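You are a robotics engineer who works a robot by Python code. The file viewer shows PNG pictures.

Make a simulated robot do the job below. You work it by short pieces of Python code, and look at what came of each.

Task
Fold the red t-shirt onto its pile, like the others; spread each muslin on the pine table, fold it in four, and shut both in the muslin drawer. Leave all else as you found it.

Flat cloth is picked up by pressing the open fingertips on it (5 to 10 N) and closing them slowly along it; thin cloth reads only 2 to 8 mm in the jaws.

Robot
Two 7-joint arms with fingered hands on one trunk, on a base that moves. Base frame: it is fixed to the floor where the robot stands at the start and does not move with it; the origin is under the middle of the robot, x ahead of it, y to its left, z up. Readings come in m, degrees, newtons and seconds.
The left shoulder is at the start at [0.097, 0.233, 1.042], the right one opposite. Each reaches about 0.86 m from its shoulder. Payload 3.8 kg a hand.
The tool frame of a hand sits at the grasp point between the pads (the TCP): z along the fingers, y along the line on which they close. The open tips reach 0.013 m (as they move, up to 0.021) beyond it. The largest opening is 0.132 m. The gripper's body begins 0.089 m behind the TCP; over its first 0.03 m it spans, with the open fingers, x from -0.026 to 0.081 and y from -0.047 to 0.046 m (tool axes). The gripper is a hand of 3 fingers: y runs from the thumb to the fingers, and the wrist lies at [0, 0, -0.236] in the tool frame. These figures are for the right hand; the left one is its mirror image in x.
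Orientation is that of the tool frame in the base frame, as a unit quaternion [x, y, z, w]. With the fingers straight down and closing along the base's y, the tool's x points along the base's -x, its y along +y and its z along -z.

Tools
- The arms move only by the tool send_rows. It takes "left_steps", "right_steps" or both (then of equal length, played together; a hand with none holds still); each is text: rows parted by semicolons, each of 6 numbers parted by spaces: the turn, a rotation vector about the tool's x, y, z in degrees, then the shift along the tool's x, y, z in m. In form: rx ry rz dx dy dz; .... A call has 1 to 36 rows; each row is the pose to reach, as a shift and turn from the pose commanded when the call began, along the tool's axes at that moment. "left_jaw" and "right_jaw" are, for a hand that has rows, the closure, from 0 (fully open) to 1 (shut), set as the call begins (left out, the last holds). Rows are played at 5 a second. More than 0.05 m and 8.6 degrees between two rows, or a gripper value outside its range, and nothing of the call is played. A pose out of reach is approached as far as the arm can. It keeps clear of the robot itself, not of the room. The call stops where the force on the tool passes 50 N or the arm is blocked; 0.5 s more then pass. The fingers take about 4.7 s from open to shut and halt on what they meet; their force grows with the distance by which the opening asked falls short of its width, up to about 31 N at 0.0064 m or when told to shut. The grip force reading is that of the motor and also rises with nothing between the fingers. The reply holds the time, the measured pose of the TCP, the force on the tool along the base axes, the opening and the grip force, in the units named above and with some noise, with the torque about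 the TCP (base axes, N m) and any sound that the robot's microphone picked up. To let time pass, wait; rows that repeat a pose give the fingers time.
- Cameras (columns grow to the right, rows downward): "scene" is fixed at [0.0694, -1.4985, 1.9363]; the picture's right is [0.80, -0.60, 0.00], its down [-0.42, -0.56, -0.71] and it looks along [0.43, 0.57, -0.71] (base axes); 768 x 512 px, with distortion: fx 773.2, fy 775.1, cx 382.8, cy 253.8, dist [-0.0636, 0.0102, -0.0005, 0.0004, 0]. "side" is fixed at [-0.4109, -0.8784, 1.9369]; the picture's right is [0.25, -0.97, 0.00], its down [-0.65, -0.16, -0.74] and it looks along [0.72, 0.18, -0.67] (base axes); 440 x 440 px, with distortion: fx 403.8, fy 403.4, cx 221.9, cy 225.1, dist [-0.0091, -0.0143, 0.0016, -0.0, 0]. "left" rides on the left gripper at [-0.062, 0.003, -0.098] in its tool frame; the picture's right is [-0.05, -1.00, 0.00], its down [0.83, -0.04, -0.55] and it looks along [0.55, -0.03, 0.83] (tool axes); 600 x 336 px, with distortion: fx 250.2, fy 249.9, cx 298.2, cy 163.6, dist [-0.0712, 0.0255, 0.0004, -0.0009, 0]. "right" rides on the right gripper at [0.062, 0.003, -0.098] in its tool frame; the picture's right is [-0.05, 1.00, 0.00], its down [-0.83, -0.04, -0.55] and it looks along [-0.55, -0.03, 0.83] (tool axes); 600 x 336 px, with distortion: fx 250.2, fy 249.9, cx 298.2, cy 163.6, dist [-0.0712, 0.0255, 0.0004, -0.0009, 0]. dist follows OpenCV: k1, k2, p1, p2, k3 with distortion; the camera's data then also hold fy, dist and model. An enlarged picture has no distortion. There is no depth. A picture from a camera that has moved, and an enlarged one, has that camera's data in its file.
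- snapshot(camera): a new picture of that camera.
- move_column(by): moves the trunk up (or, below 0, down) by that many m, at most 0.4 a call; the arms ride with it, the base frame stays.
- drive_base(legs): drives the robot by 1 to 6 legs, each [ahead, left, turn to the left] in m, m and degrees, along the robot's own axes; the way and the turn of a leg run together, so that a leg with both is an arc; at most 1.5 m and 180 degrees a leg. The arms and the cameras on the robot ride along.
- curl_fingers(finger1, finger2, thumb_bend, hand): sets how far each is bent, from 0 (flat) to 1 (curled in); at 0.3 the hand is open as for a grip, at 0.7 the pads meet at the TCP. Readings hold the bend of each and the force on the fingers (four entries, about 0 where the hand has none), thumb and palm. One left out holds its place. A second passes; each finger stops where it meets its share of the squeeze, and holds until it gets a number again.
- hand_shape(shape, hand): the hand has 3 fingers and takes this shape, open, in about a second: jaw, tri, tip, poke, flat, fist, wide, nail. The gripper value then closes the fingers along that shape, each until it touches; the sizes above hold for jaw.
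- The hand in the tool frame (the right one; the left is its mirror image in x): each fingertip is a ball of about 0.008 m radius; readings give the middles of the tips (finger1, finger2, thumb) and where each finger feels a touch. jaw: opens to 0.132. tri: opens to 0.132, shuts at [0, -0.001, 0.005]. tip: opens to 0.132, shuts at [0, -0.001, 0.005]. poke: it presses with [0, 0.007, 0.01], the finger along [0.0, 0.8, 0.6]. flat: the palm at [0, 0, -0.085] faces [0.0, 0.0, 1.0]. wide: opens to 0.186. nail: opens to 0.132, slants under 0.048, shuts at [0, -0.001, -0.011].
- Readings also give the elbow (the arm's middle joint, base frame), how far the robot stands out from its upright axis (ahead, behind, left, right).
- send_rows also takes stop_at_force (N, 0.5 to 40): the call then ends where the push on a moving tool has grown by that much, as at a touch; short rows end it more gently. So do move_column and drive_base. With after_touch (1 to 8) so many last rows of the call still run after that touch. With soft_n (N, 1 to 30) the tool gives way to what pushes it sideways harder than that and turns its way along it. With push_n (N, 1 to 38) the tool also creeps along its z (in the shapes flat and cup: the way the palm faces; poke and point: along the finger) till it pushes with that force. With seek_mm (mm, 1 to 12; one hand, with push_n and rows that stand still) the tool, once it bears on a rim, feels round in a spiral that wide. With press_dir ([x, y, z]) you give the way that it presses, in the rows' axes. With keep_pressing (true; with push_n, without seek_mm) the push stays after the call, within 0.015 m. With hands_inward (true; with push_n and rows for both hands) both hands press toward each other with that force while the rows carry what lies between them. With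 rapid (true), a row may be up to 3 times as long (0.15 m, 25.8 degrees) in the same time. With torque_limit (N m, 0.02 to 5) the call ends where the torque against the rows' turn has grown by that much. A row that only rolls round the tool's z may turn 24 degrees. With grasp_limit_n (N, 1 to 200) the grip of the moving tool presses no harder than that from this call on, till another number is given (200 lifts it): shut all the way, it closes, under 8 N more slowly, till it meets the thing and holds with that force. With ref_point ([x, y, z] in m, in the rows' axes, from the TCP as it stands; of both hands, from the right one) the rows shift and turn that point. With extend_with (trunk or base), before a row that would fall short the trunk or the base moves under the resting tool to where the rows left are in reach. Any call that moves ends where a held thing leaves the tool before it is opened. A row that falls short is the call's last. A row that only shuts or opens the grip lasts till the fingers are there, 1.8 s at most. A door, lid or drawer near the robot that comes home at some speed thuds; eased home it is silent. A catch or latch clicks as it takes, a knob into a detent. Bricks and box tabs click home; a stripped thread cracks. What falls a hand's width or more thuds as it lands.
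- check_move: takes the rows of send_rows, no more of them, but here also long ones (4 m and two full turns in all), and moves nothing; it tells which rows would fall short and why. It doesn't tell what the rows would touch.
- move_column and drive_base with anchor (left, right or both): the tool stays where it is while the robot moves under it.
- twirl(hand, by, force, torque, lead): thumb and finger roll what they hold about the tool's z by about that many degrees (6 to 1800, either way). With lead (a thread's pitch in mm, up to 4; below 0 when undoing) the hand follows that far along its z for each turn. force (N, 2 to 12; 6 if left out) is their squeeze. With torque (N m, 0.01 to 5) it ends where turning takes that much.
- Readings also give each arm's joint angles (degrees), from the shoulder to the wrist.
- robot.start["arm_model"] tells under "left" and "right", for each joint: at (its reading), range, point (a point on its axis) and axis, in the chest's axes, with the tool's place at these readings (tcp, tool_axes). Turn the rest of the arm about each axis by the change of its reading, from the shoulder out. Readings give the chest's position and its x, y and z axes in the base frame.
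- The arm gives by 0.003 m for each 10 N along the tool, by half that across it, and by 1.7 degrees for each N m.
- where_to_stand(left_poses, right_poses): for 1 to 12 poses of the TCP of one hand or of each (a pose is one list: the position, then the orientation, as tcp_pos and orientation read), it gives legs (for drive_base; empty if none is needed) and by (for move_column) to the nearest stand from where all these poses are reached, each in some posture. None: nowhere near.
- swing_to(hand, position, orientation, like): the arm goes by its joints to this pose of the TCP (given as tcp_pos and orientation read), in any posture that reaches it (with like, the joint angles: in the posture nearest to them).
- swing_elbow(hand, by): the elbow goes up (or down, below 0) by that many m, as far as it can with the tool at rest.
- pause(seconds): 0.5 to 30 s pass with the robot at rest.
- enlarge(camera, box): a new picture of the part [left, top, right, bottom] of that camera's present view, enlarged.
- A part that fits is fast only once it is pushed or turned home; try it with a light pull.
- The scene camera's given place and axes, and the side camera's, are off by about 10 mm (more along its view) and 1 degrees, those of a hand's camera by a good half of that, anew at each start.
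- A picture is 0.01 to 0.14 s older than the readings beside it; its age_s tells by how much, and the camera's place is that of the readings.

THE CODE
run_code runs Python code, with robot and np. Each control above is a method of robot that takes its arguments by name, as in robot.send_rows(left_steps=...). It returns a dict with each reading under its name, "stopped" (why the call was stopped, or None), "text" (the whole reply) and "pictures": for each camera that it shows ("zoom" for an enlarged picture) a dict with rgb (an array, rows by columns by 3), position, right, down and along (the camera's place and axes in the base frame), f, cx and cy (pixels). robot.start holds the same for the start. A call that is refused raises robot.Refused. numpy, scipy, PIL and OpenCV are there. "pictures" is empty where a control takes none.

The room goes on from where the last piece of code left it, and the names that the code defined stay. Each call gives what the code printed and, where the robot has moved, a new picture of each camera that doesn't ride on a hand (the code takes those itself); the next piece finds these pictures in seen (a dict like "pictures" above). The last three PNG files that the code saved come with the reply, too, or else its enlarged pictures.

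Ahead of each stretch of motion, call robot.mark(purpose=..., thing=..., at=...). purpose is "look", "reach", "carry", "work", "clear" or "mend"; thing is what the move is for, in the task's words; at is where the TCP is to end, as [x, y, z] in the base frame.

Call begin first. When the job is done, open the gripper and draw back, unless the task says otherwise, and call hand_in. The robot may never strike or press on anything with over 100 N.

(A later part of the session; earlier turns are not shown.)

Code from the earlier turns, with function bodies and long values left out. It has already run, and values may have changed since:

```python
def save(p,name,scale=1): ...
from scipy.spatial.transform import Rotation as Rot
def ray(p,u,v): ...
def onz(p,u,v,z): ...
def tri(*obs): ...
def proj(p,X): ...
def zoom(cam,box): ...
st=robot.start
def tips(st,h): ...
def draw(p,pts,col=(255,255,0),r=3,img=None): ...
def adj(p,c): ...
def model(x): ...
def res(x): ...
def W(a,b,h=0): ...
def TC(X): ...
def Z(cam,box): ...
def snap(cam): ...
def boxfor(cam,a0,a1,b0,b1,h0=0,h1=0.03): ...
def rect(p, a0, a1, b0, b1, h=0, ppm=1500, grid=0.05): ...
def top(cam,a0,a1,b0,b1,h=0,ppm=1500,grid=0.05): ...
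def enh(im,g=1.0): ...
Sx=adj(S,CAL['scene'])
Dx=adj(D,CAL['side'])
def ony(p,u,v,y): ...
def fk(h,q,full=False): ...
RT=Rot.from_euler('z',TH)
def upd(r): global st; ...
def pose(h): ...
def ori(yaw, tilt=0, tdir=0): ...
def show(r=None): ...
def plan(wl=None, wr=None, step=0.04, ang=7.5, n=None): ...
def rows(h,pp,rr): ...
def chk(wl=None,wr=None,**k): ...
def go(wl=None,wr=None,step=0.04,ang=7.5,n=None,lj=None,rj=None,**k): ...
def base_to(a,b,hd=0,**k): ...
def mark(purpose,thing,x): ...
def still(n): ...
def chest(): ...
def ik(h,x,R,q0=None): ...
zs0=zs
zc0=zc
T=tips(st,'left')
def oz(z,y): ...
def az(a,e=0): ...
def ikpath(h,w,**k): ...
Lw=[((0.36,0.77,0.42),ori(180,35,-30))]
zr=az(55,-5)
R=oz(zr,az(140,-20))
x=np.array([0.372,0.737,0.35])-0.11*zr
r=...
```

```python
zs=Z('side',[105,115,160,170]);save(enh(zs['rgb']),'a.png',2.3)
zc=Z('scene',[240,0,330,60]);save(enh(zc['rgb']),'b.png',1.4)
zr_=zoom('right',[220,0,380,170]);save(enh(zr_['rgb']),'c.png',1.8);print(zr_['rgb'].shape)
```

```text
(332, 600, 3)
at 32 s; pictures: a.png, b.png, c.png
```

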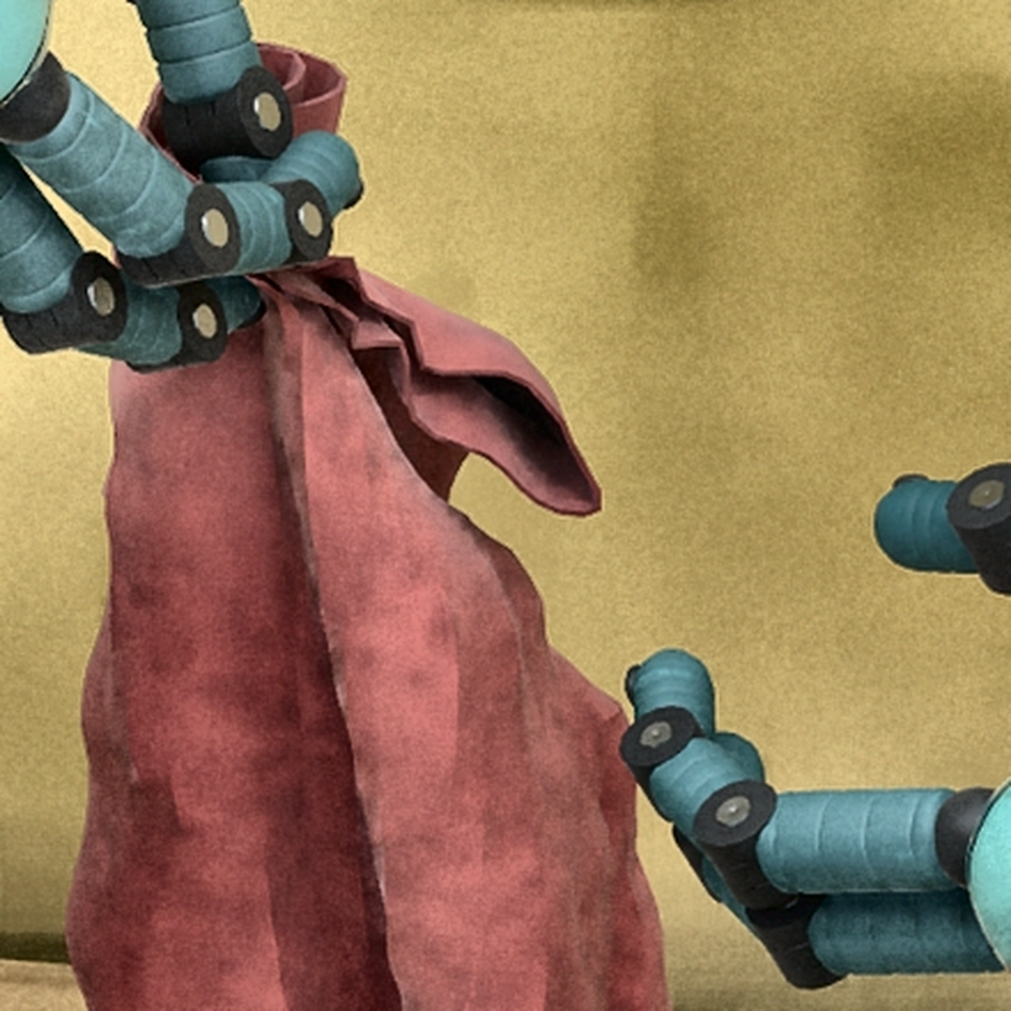

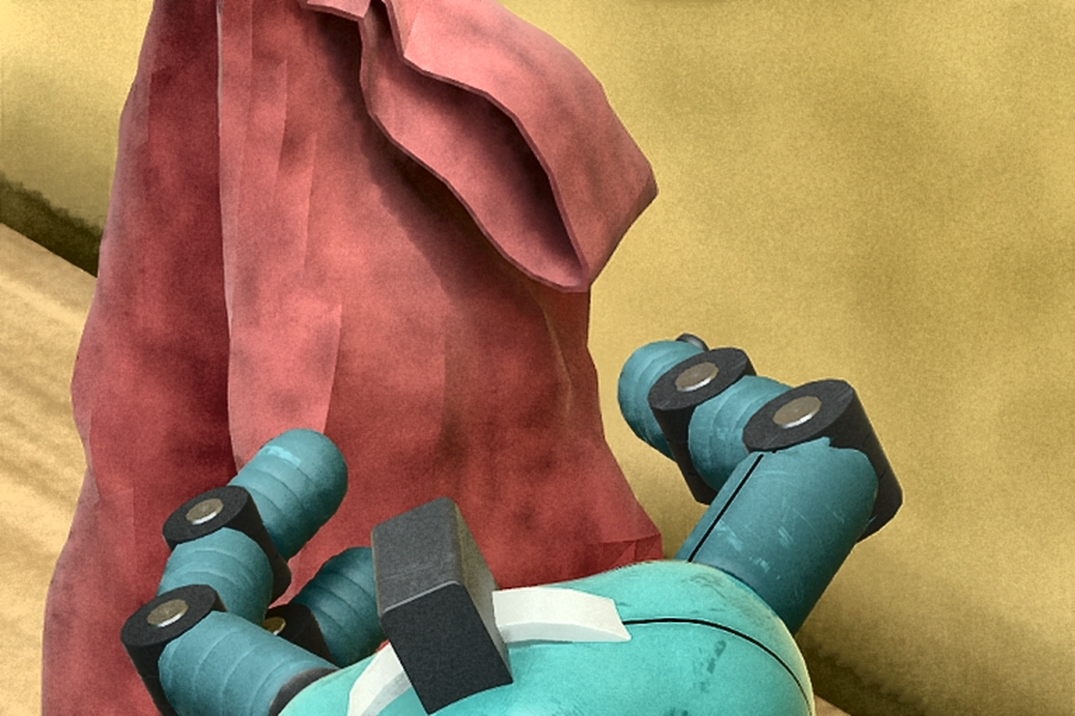

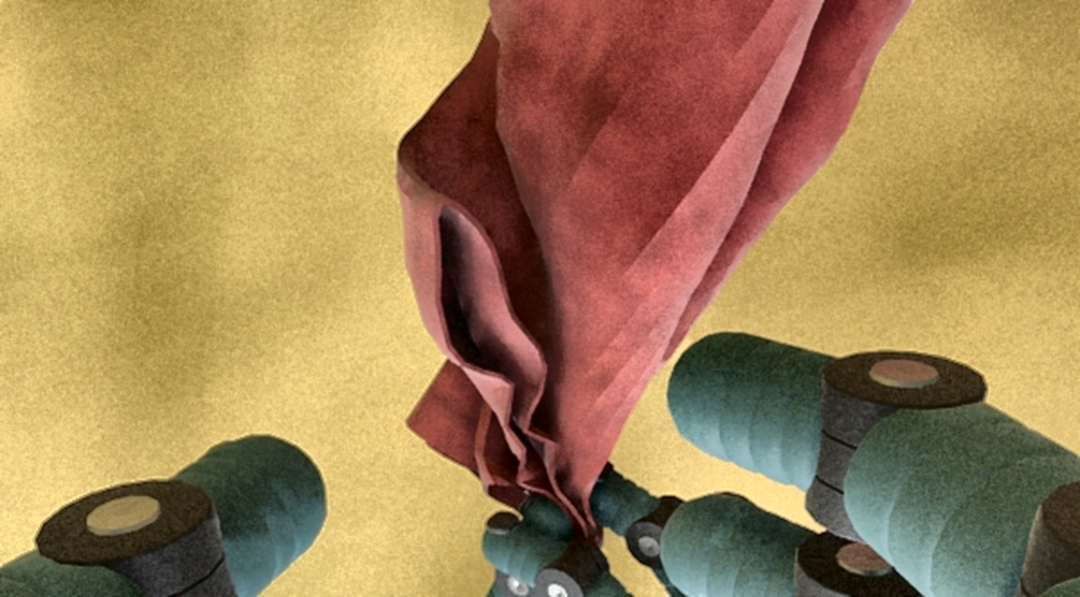

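```python
def T3(*o):
    X,e=tri(*[(p,u/s,v/s) for p,u,v,s in o]);return TC(X).round(4),e
print('corner',T3((zs,598,510,2.3),(zc,585,288,1.4),(zr_,442,203,1.8)),T3((zs,598,510,2.3),(zc,585,288,1.4)))
print('upper kink',T3((zs,422,370,2.3),(zc,405,60,1.4),(zr_,512,385,1.8)))
print('upper mid',T3((zs,520,380,2.3),(zc,510,115,1.4),(zr_,450,355,1.8)))
print('lower mid',T3((zs,480,455,2.3),(zc,450,188,1.4),(zr_,510,305,1.8)))
print('fold',T3((zc,657,190,1.4),(zr_,398,152,1.8)))
print('rthumb',T3((zs,920,523,2.3),(zc,662,385,1.4),(zr_,262,497,1.8)),[TC(t) for t in tips(st,'right')])
print('rf2',T3((zs,675,688,2.3),(zc,303,473,1.4),(zr_,722,553,1.8)))
```

```text
corner (array([0.3949, 0.7247, 0.3346]), [0.0021, 0.0045, 0.0028]) (array([0.3852, 0.7185, 0.3418]), [0.0006, 0.0006])
upper kink (array([0.3793, 0.7513, 0.3746]), [0.002, 0.0036, 0.002])
upper mid (array([0.3881, 0.7334, 0.3684]), [0.0013, 0.0036, 0.0026])
lower mid (array([0.381 , 0.7429, 0.3534]), [0.0023, 0.0042, 0.0025])
fold (array([0.435 , 0.7549, 0.3292]), [0.0035, 0.0035])
rthumb (array([0.3451, 0.6366, 0.369 ]), [0.0019, 0.0056, 0.0041]) [array([0.2907, 0.6657, 0.3377]), array([0.2852, 0.6717, 0.3602]), array([0.3365, 0.634 , 0.3702])]
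rf2 (array([0.2919, 0.6734, 0.3591]), [0.0024, 0.0025, 0.0016])
at 32 s; pictures: none, as the robot has not moved
```

```python
zr=az(57,2);Rg=oz(zr,[-0.68,0.45,-0.5]);yv=(RT.inv()*Rg).as_matrix()[:,1]
tg=np.array([0.396,0.740,0.349])-0.005*zr-0.004*yv
mark('reach','red t-shirt',tg)
r=go(wr=[(tg-0.04*zr,Rg)],step=0.02,rj=0.7);show(r)
rr_=snap('right');P,R=pose('right')
pts=[W(*tg)+R.apply(t) for t in st['right_fingertips']]+[W(0.389,0.722,0.338)]
save(draw(rr_,pts),'c.png',2)
zs=Z('side',[105,115,160,170]);save(draw(zs,pts),'a.png',2.3)
zc=Z('scene',[240,0,330,60]);save(draw(zc,pts),'b.png',1.4)
```

```text
left tc [0.36 0.77 0.42] y [-0.86 -0.08 -0.5 ] z [ 0.5  -0.29 -0.82] F [-0.3, 0.0, -0.3] gap 0.0 gf 30.9 q [150.4, 56.7, -65.8, 74.1, -80.5, 93.4, 56.4]
right tc [0.374 0.699 0.35 ] y [-0.7   0.48 -0.52] z [0.55 0.84 0.04] F [-0.8, -0.1, -0.4] gap 0.0398 gf 0.1 q [115.1, 75.8, -65.0, 113.6, 40.1, -10.7, -59.0]
t 33.4 base [0.2011, -0.3058, 6.9] chest [0.2517, -0.3033, 1.032]
at 34 s; pictures: scene, side, c.png, a.png, b.png
```

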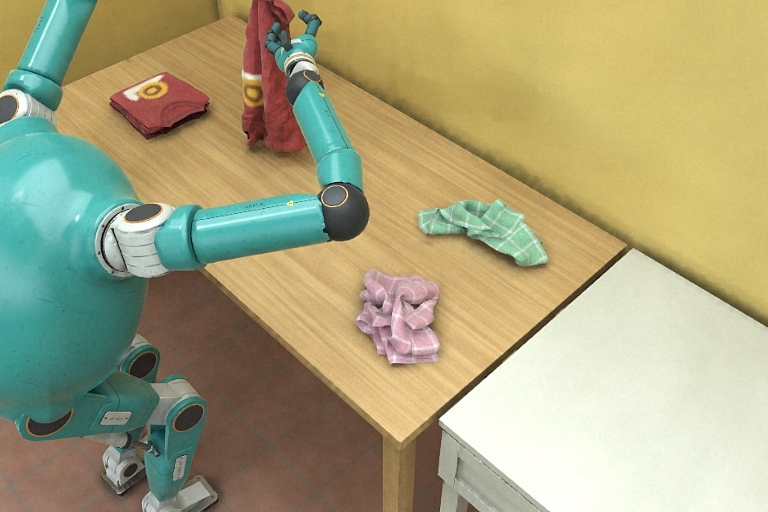

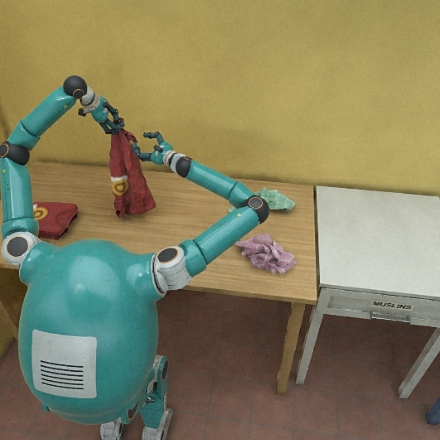

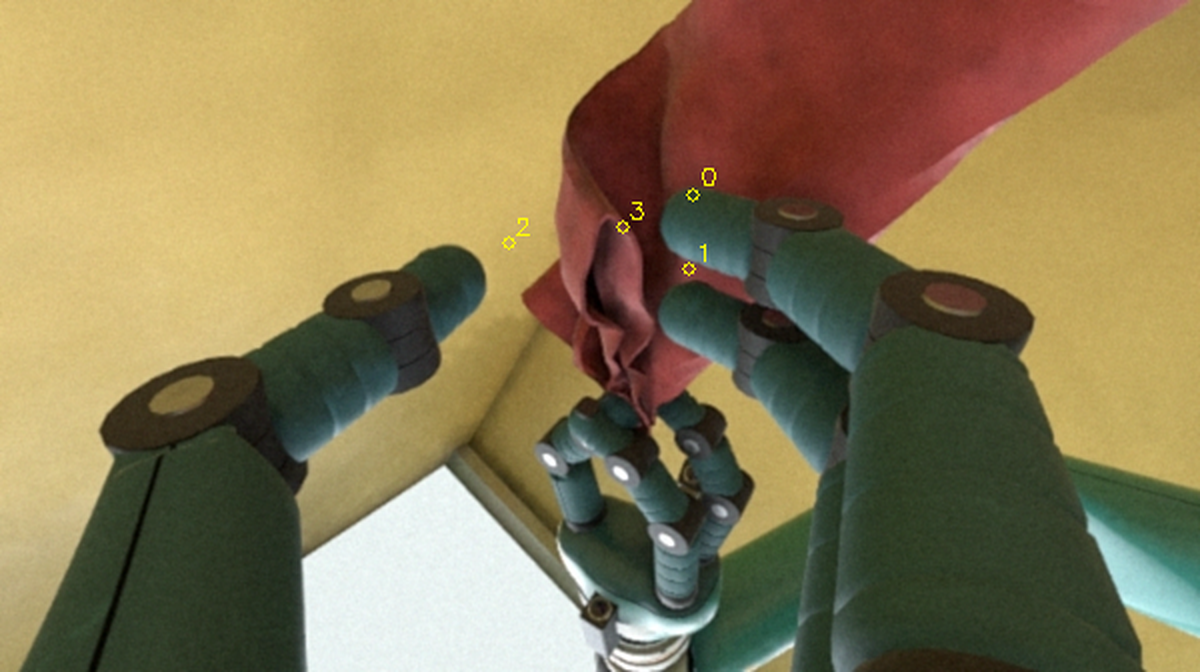

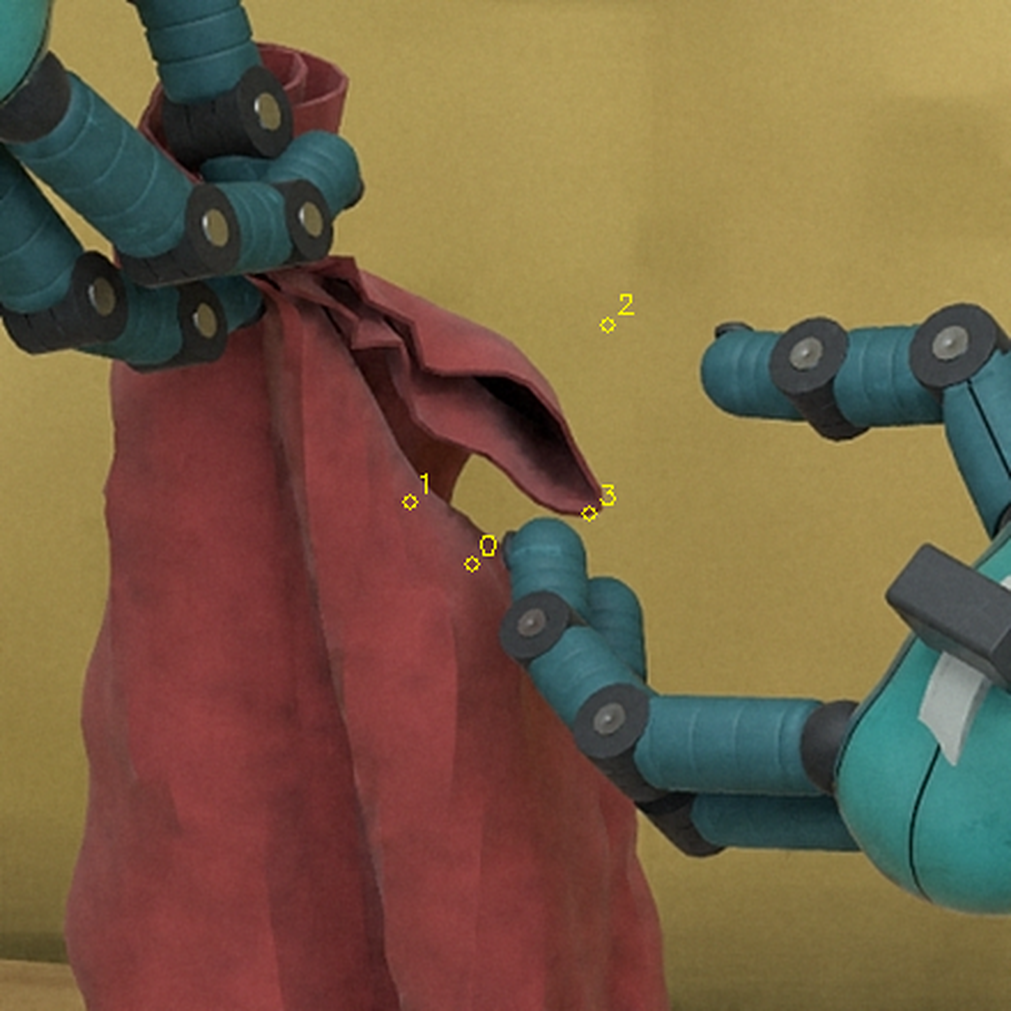

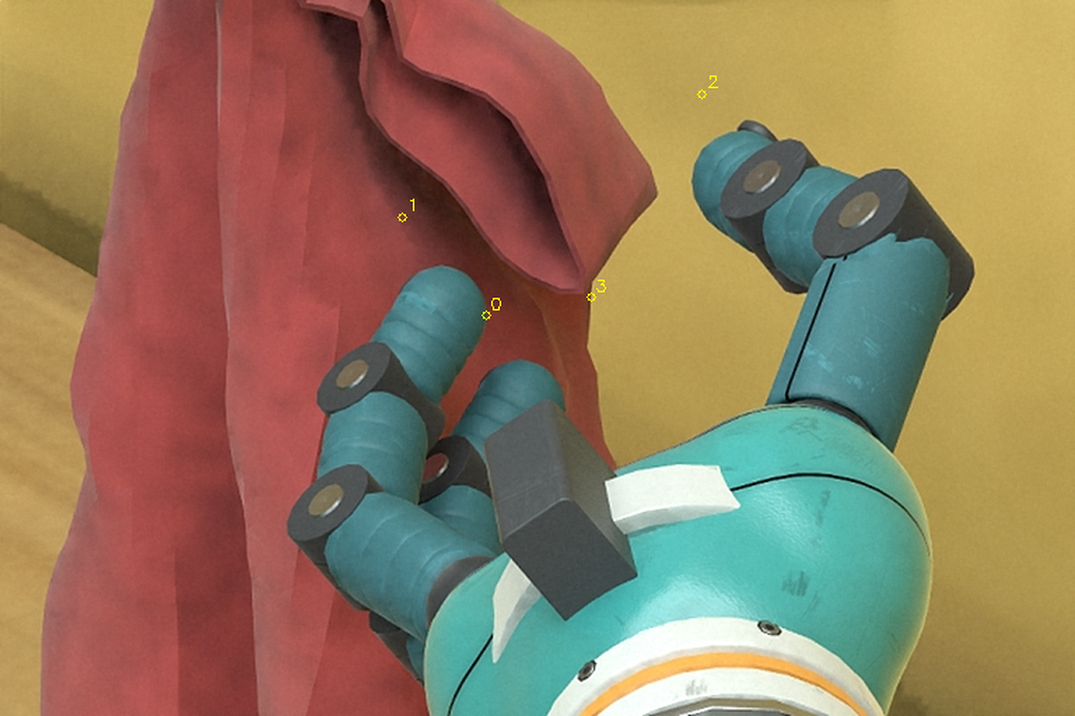

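```python
xv=(RT.inv()*Rg).as_matrix()[:,0]
tg2=tg+0.004*zr-0.002*xv
r=go(wr=[(tg2,Rg)],step=0.012)
r=upd(robot.send_rows(right_steps=still(8),right_jaw=1));show(r);print(st['right_fingertips'])
rr_=snap('right');save(rr_,'c.png',2)
zs=Z('side',[105,115,160,170]);save(zs,'a.png',2.3)
```

```text
left tc [0.36 0.77 0.42] y [-0.86 -0.08 -0.5 ] z [ 0.5  -0.29 -0.82] F [0.0, -0.1, -0.5] gap 0.0 gf 30.7 q [150.4, 56.7, -65.8, 74.1, -80.5, 93.4, 56.4]
right tc [0.397 0.739 0.352] y [-0.71  0.48 -0.52] z [0.55 0.84 0.03] F [-1.0, 0.3, -0.4] gap 0.0 gf 30.8 q [118.8, 68.0, -67.7, 106.7, 40.2, -12.3, -60.0]
t 39.1 base [0.2011, -0.3058, 6.9] chest [0.2516, -0.3032, 1.032]
[[0.0117, 0.0064, 0.0075], [-0.0121, 0.0048, 0.0059], [0.0005, -0.0051, 0.005]]
at 39 s; pictures: scene, side, c.png, a.png
```

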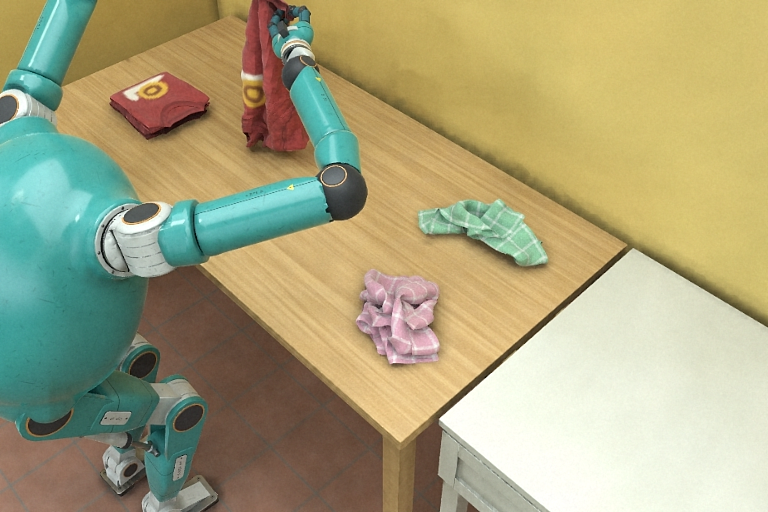

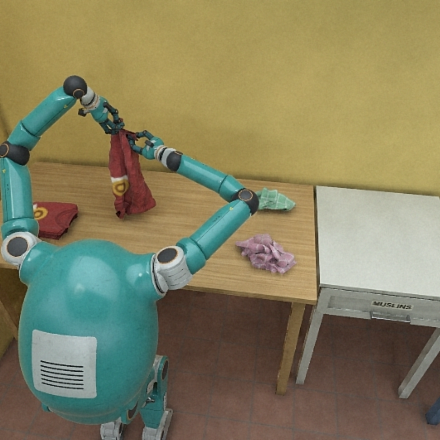

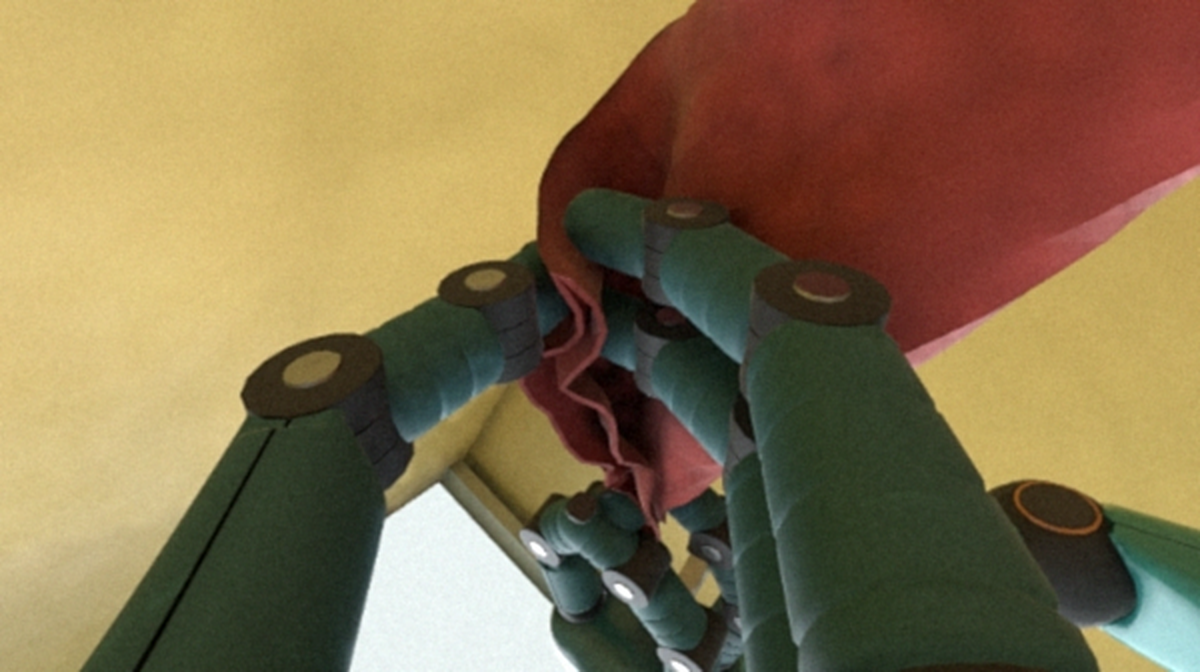

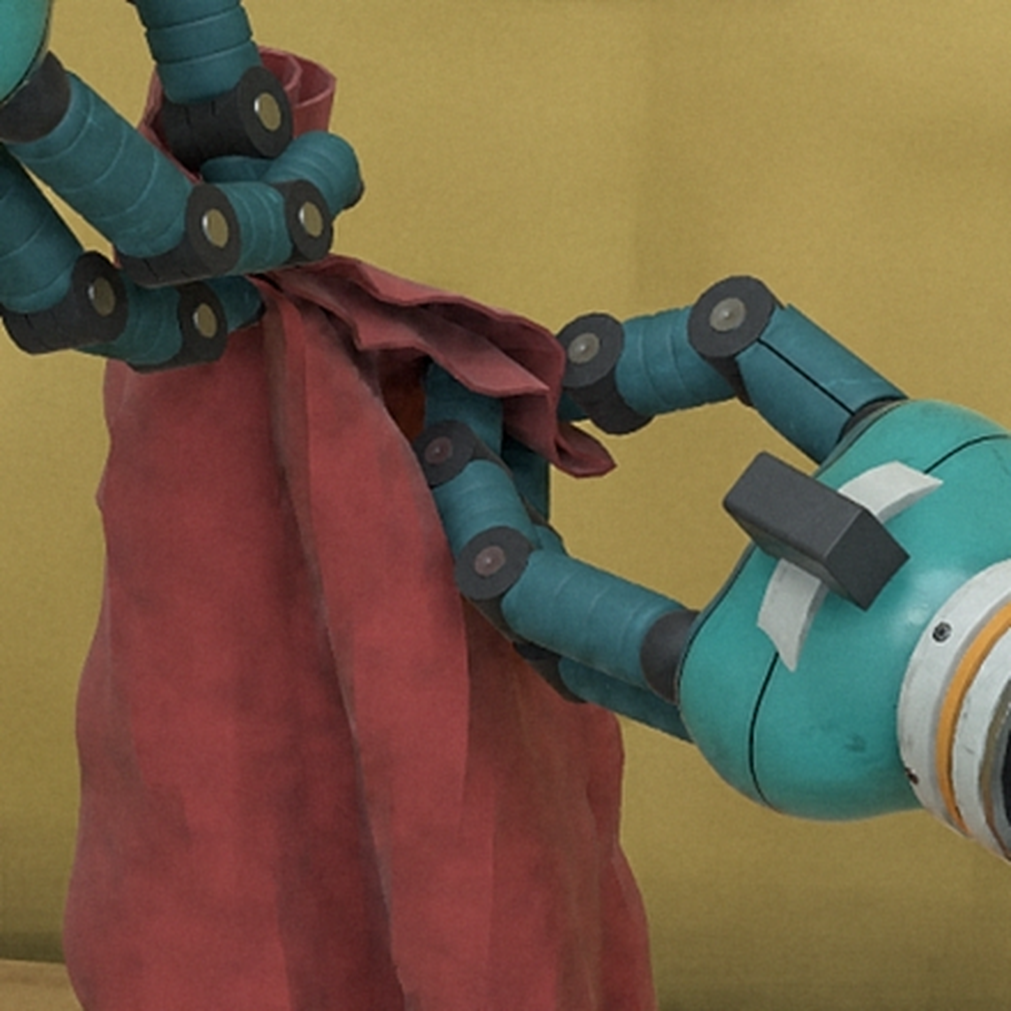

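```python
Rr=oz([0.3,0.8,-0.5],[-1,0.3,0]);Rl=oz([0.5,-0.65,-0.55],[-1,-0.6,0])
Lw=[((0.335,0.80,0.455),None),((0.29,0.88,0.40),Rl)];Rw=[((0.395,0.725,0.365),None),((0.37,0.66,0.53),Rr)]
print(ikpath('left',Lw),ikpath('right',Rw))
r=chk(Lw,Rw)
if 'every row' in r['text']:
    mark('work','red t-shirt',(0.37,0.66,0.53))
    r=upd(robot.send_rows(left_steps=still(4),left_jaw=0.62))
    r=go(Lw,Rw,step=0.02,ang=6);show(r)
    zs=Z('side',[80,70,230,220]);save(enh(zs['rgb']),'a.png',2.3)
    zc=Z('scene',[160,0,410,170]);save(enh(zc['rgb']),'b.png',1.6)
    l=snap('left');save(l,'c.png',2)
```

```text
(array([132.,  95., -56., 104., -58.,  67.,  84.]), 0, 8) (array([ 150.,   56.,  -61.,   51.,  126.,  -81., -114.]), 0.1, 7)
8 rows: every row is in reach
left fingertips at the last pose, as now bent (base frame): [[0.685, -0.076, 1.183], [0.706, -0.071, 1.206], [0.696, -0.071, 1.196]]
right fingertips at the last pose, as now bent (base frame): [[0.794, -0.278, 1.312], [0.799, -0.268, 1.333], [0.807, -0.277, 1.324]]
left tc [0.29 0.88 0.4 ] y [-0.81 -0.58 -0.05] z [ 0.51 -0.66 -0.56] F [-0.1, 0.0, 0.4] gap 0.0506 gf 0.0 q [130.5, 94.4, -54.0, 103.6, -58.1, 67.4, 84.9]
right tc [0.37 0.66 0.53] y [-0.94  0.33 -0.03] z [ 0.3   0.81 -0.51] F [-0.5, 0.7, -0.9] gap 0.0 gf 31.3 q [165.9, 57.9, -99.6, 50.8, -24.2, 72.2, 54.3]
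t 43.9 base [0.2011, -0.3058, 6.9] chest [0.2515, -0.3031, 1.0322]
at 45 s; pictures: scene, side, a.png, b.png, c.png
```

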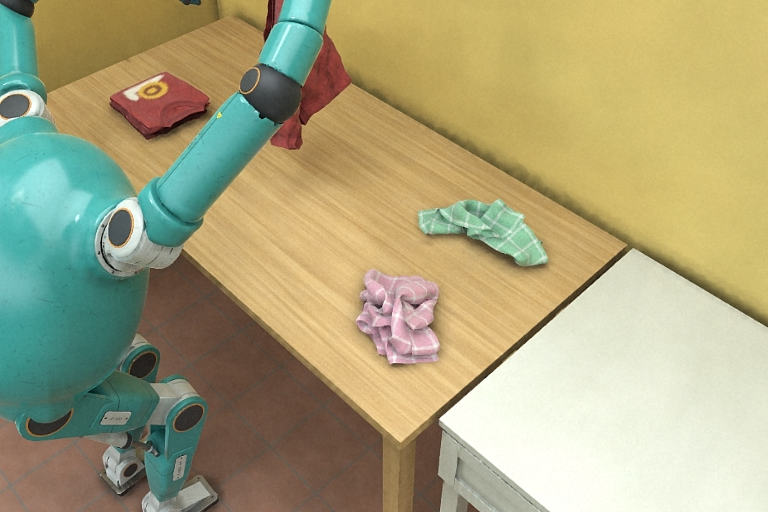

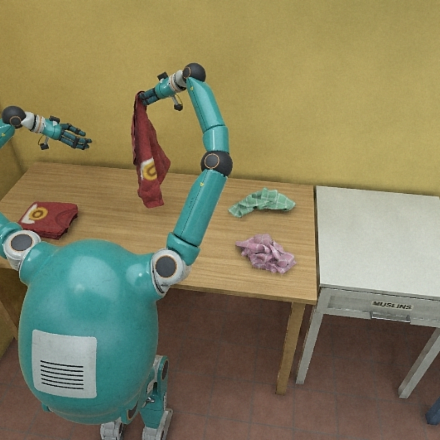

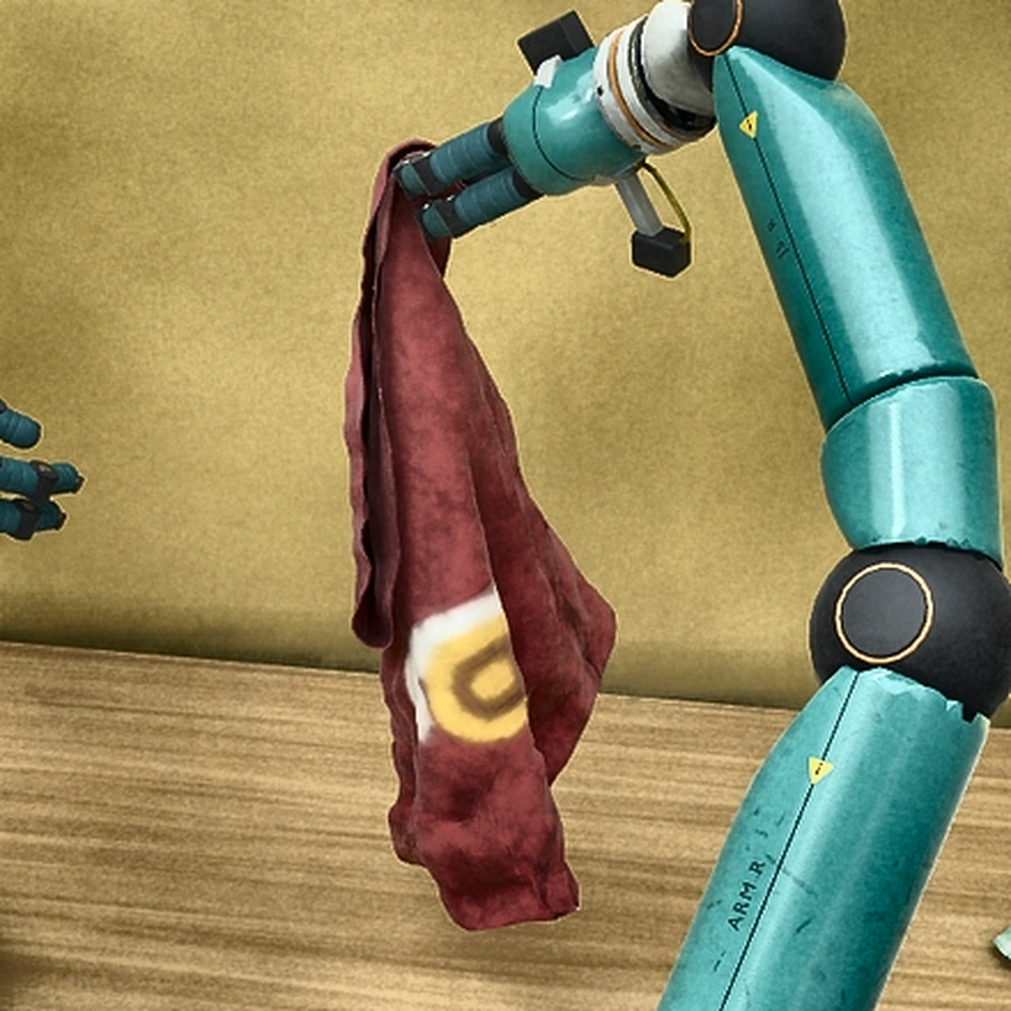

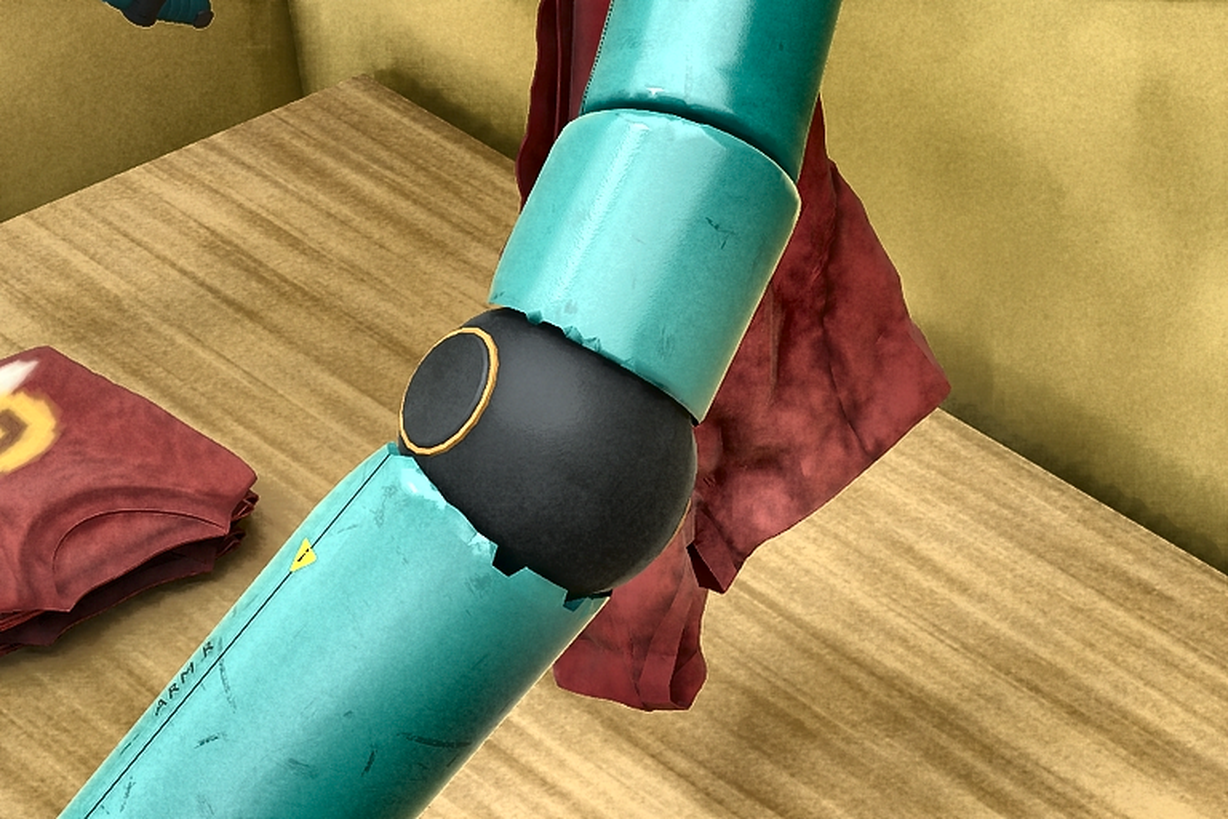

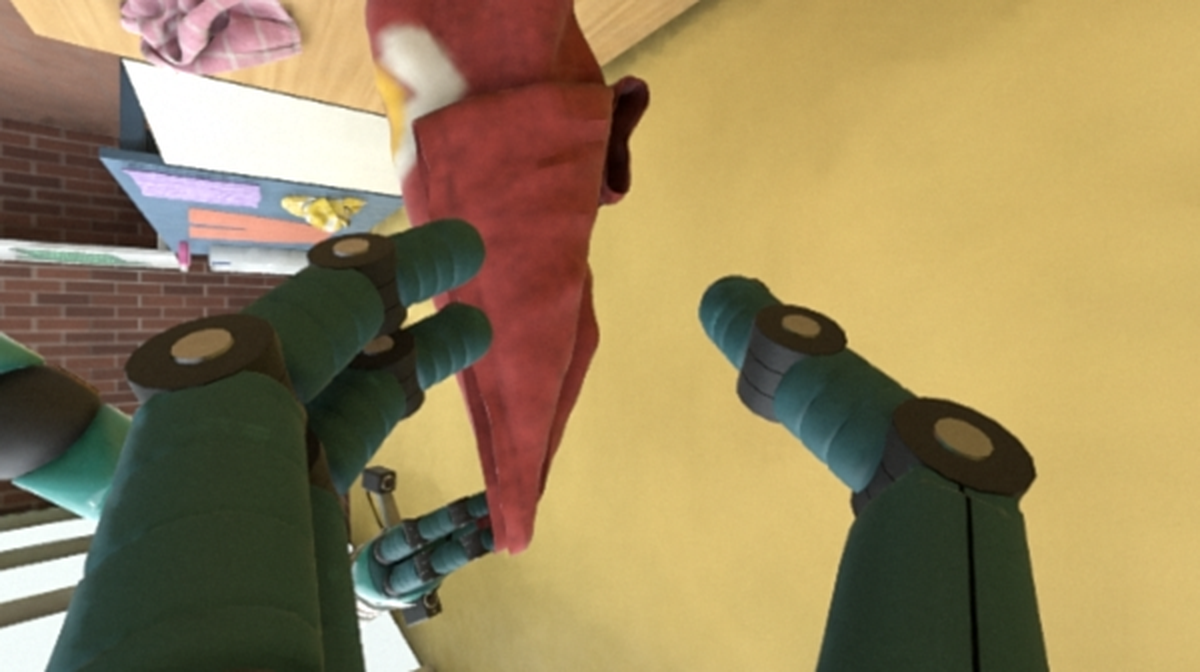

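```python
zs1=Z('side',[110,130,170,190]);save(enh(zs1['rgb']),'a.png',2.3)
zb=zoom('left',[0,20,220,145]);save(zb['rgb'][::-1,::-1].copy(),'b.png',2)
zl=zoom('left',[160,0,360,112]);save(enh(zl['rgb']),'c.png',2)
print(T3((zs,375,645,2.3),(l,415,122,2)))
```

```text
(array([0.3016, 0.7083, 0.2921]), [0.001, 0.001])
at 46 s; pictures: a.png, b.png, c.png
```

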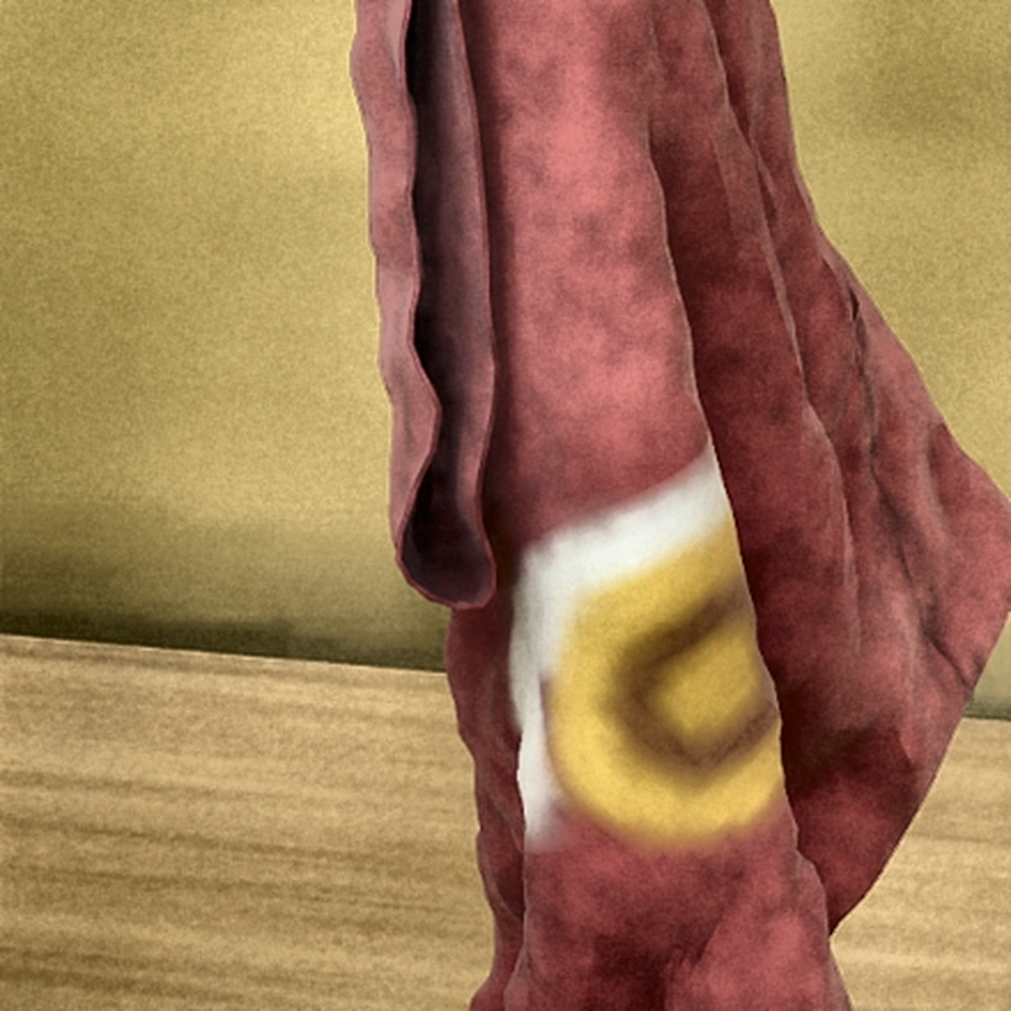

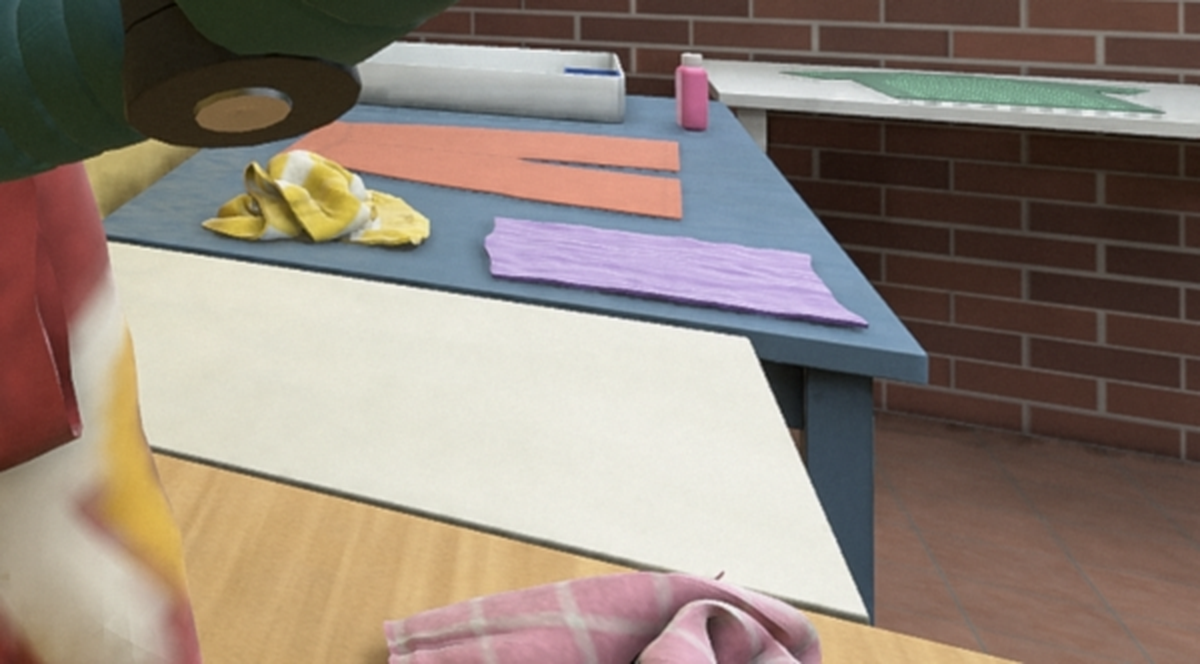

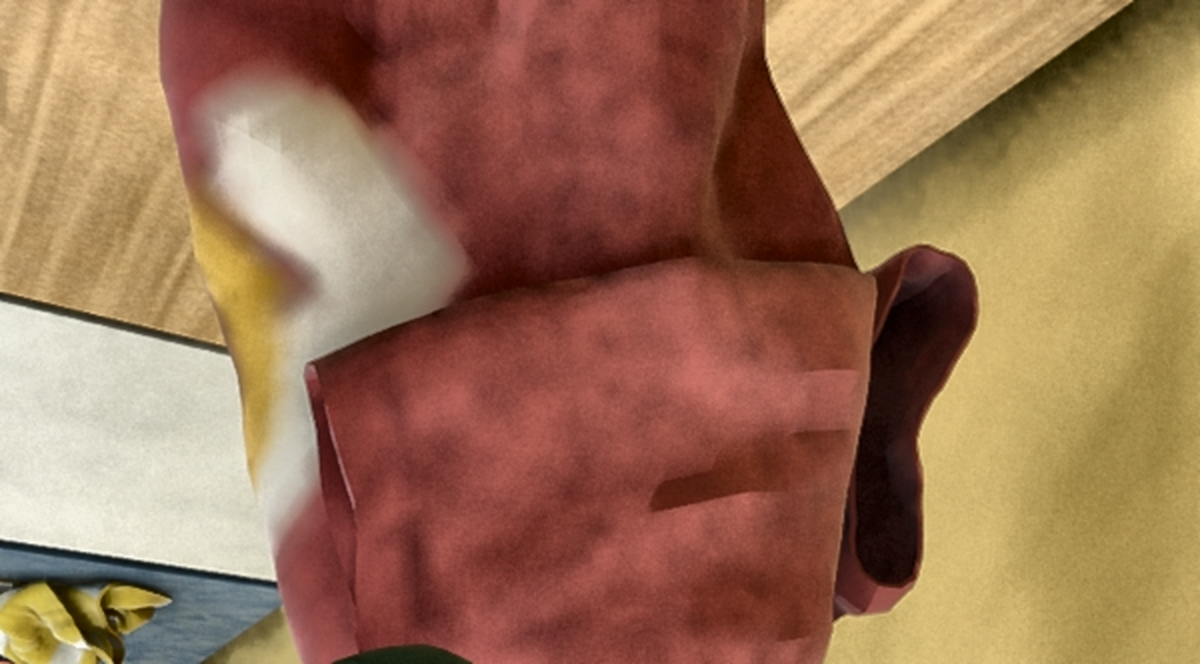

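```python
P,R=pose('right');Rr=Rot.from_euler('z',-40,degrees=True)*R
zl_=az(-42,0);Rl=oz(zl_,az(228));cor=np.array([0.389,0.725,0.30])
Lw=[(cor-0.085*zl_,Rl)];Rw=[((0.40,0.645,0.53),Rr)]
print(ikpath('left',Lw),ikpath('right',Rw))
r=chk(Lw,Rw)
if 'every row' in r['text']:
    mark('reach','red t-shirt',cor)
    r=go(Lw,Rw,step=0.02,ang=4,lj=0.68);show(r)
    zs=Z('side',[95,120,195,220]);save(enh(zs['rgb']),'a.png',2.3)
    zc=Z('scene',[200,0,410,140]);save(enh(zc['rgb']),'b.png',1.6)
    l=snap('left');save(l,'c.png',2)
```

```text
(array([  84.,   83.,  -35.,  134., -151.,   32.,  159.]), 0, 5) (array([167.,  60., -88.,  72., -76.,  66., 113.]), 0, 6)
6 rows: every row is in reach
left fingertips at the last pose, as now bent (base frame): [[0.729, -0.193, 1.084], [0.729, -0.193, 1.108], [0.767, -0.138, 1.096]]
right fingertips at the last pose, as now bent (base frame): [[0.829, -0.286, 1.312], [0.838, -0.282, 1.334], [0.839, -0.293, 1.323]]
left tc [0.326 0.782 0.301] y [-0.67 -0.74  0.  ] z [ 0.74 -0.67 -0.  ] F [-0.5, 0.1, 0.2] gap 0.0418 gf 0.0 q [89.9, 86.3, -42.3, 134.5, -156.2, 30.4, 166.1]
right tc [0.4   0.645 0.53 ] y [-0.51  0.86 -0.03] z [ 0.75  0.43 -0.51] F [-0.9, 0.1, -0.7] gap 0.0 gf 31.2 q [170.4, 60.3, -94.7, 71.9, -71.6, 62.5, 112.3]
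t 48.6 base [0.2011, -0.3058, 6.9] chest [0.2515, -0.303, 1.0325]
at 50 s; pictures: scene, side, a.png, b.png, c.png
```

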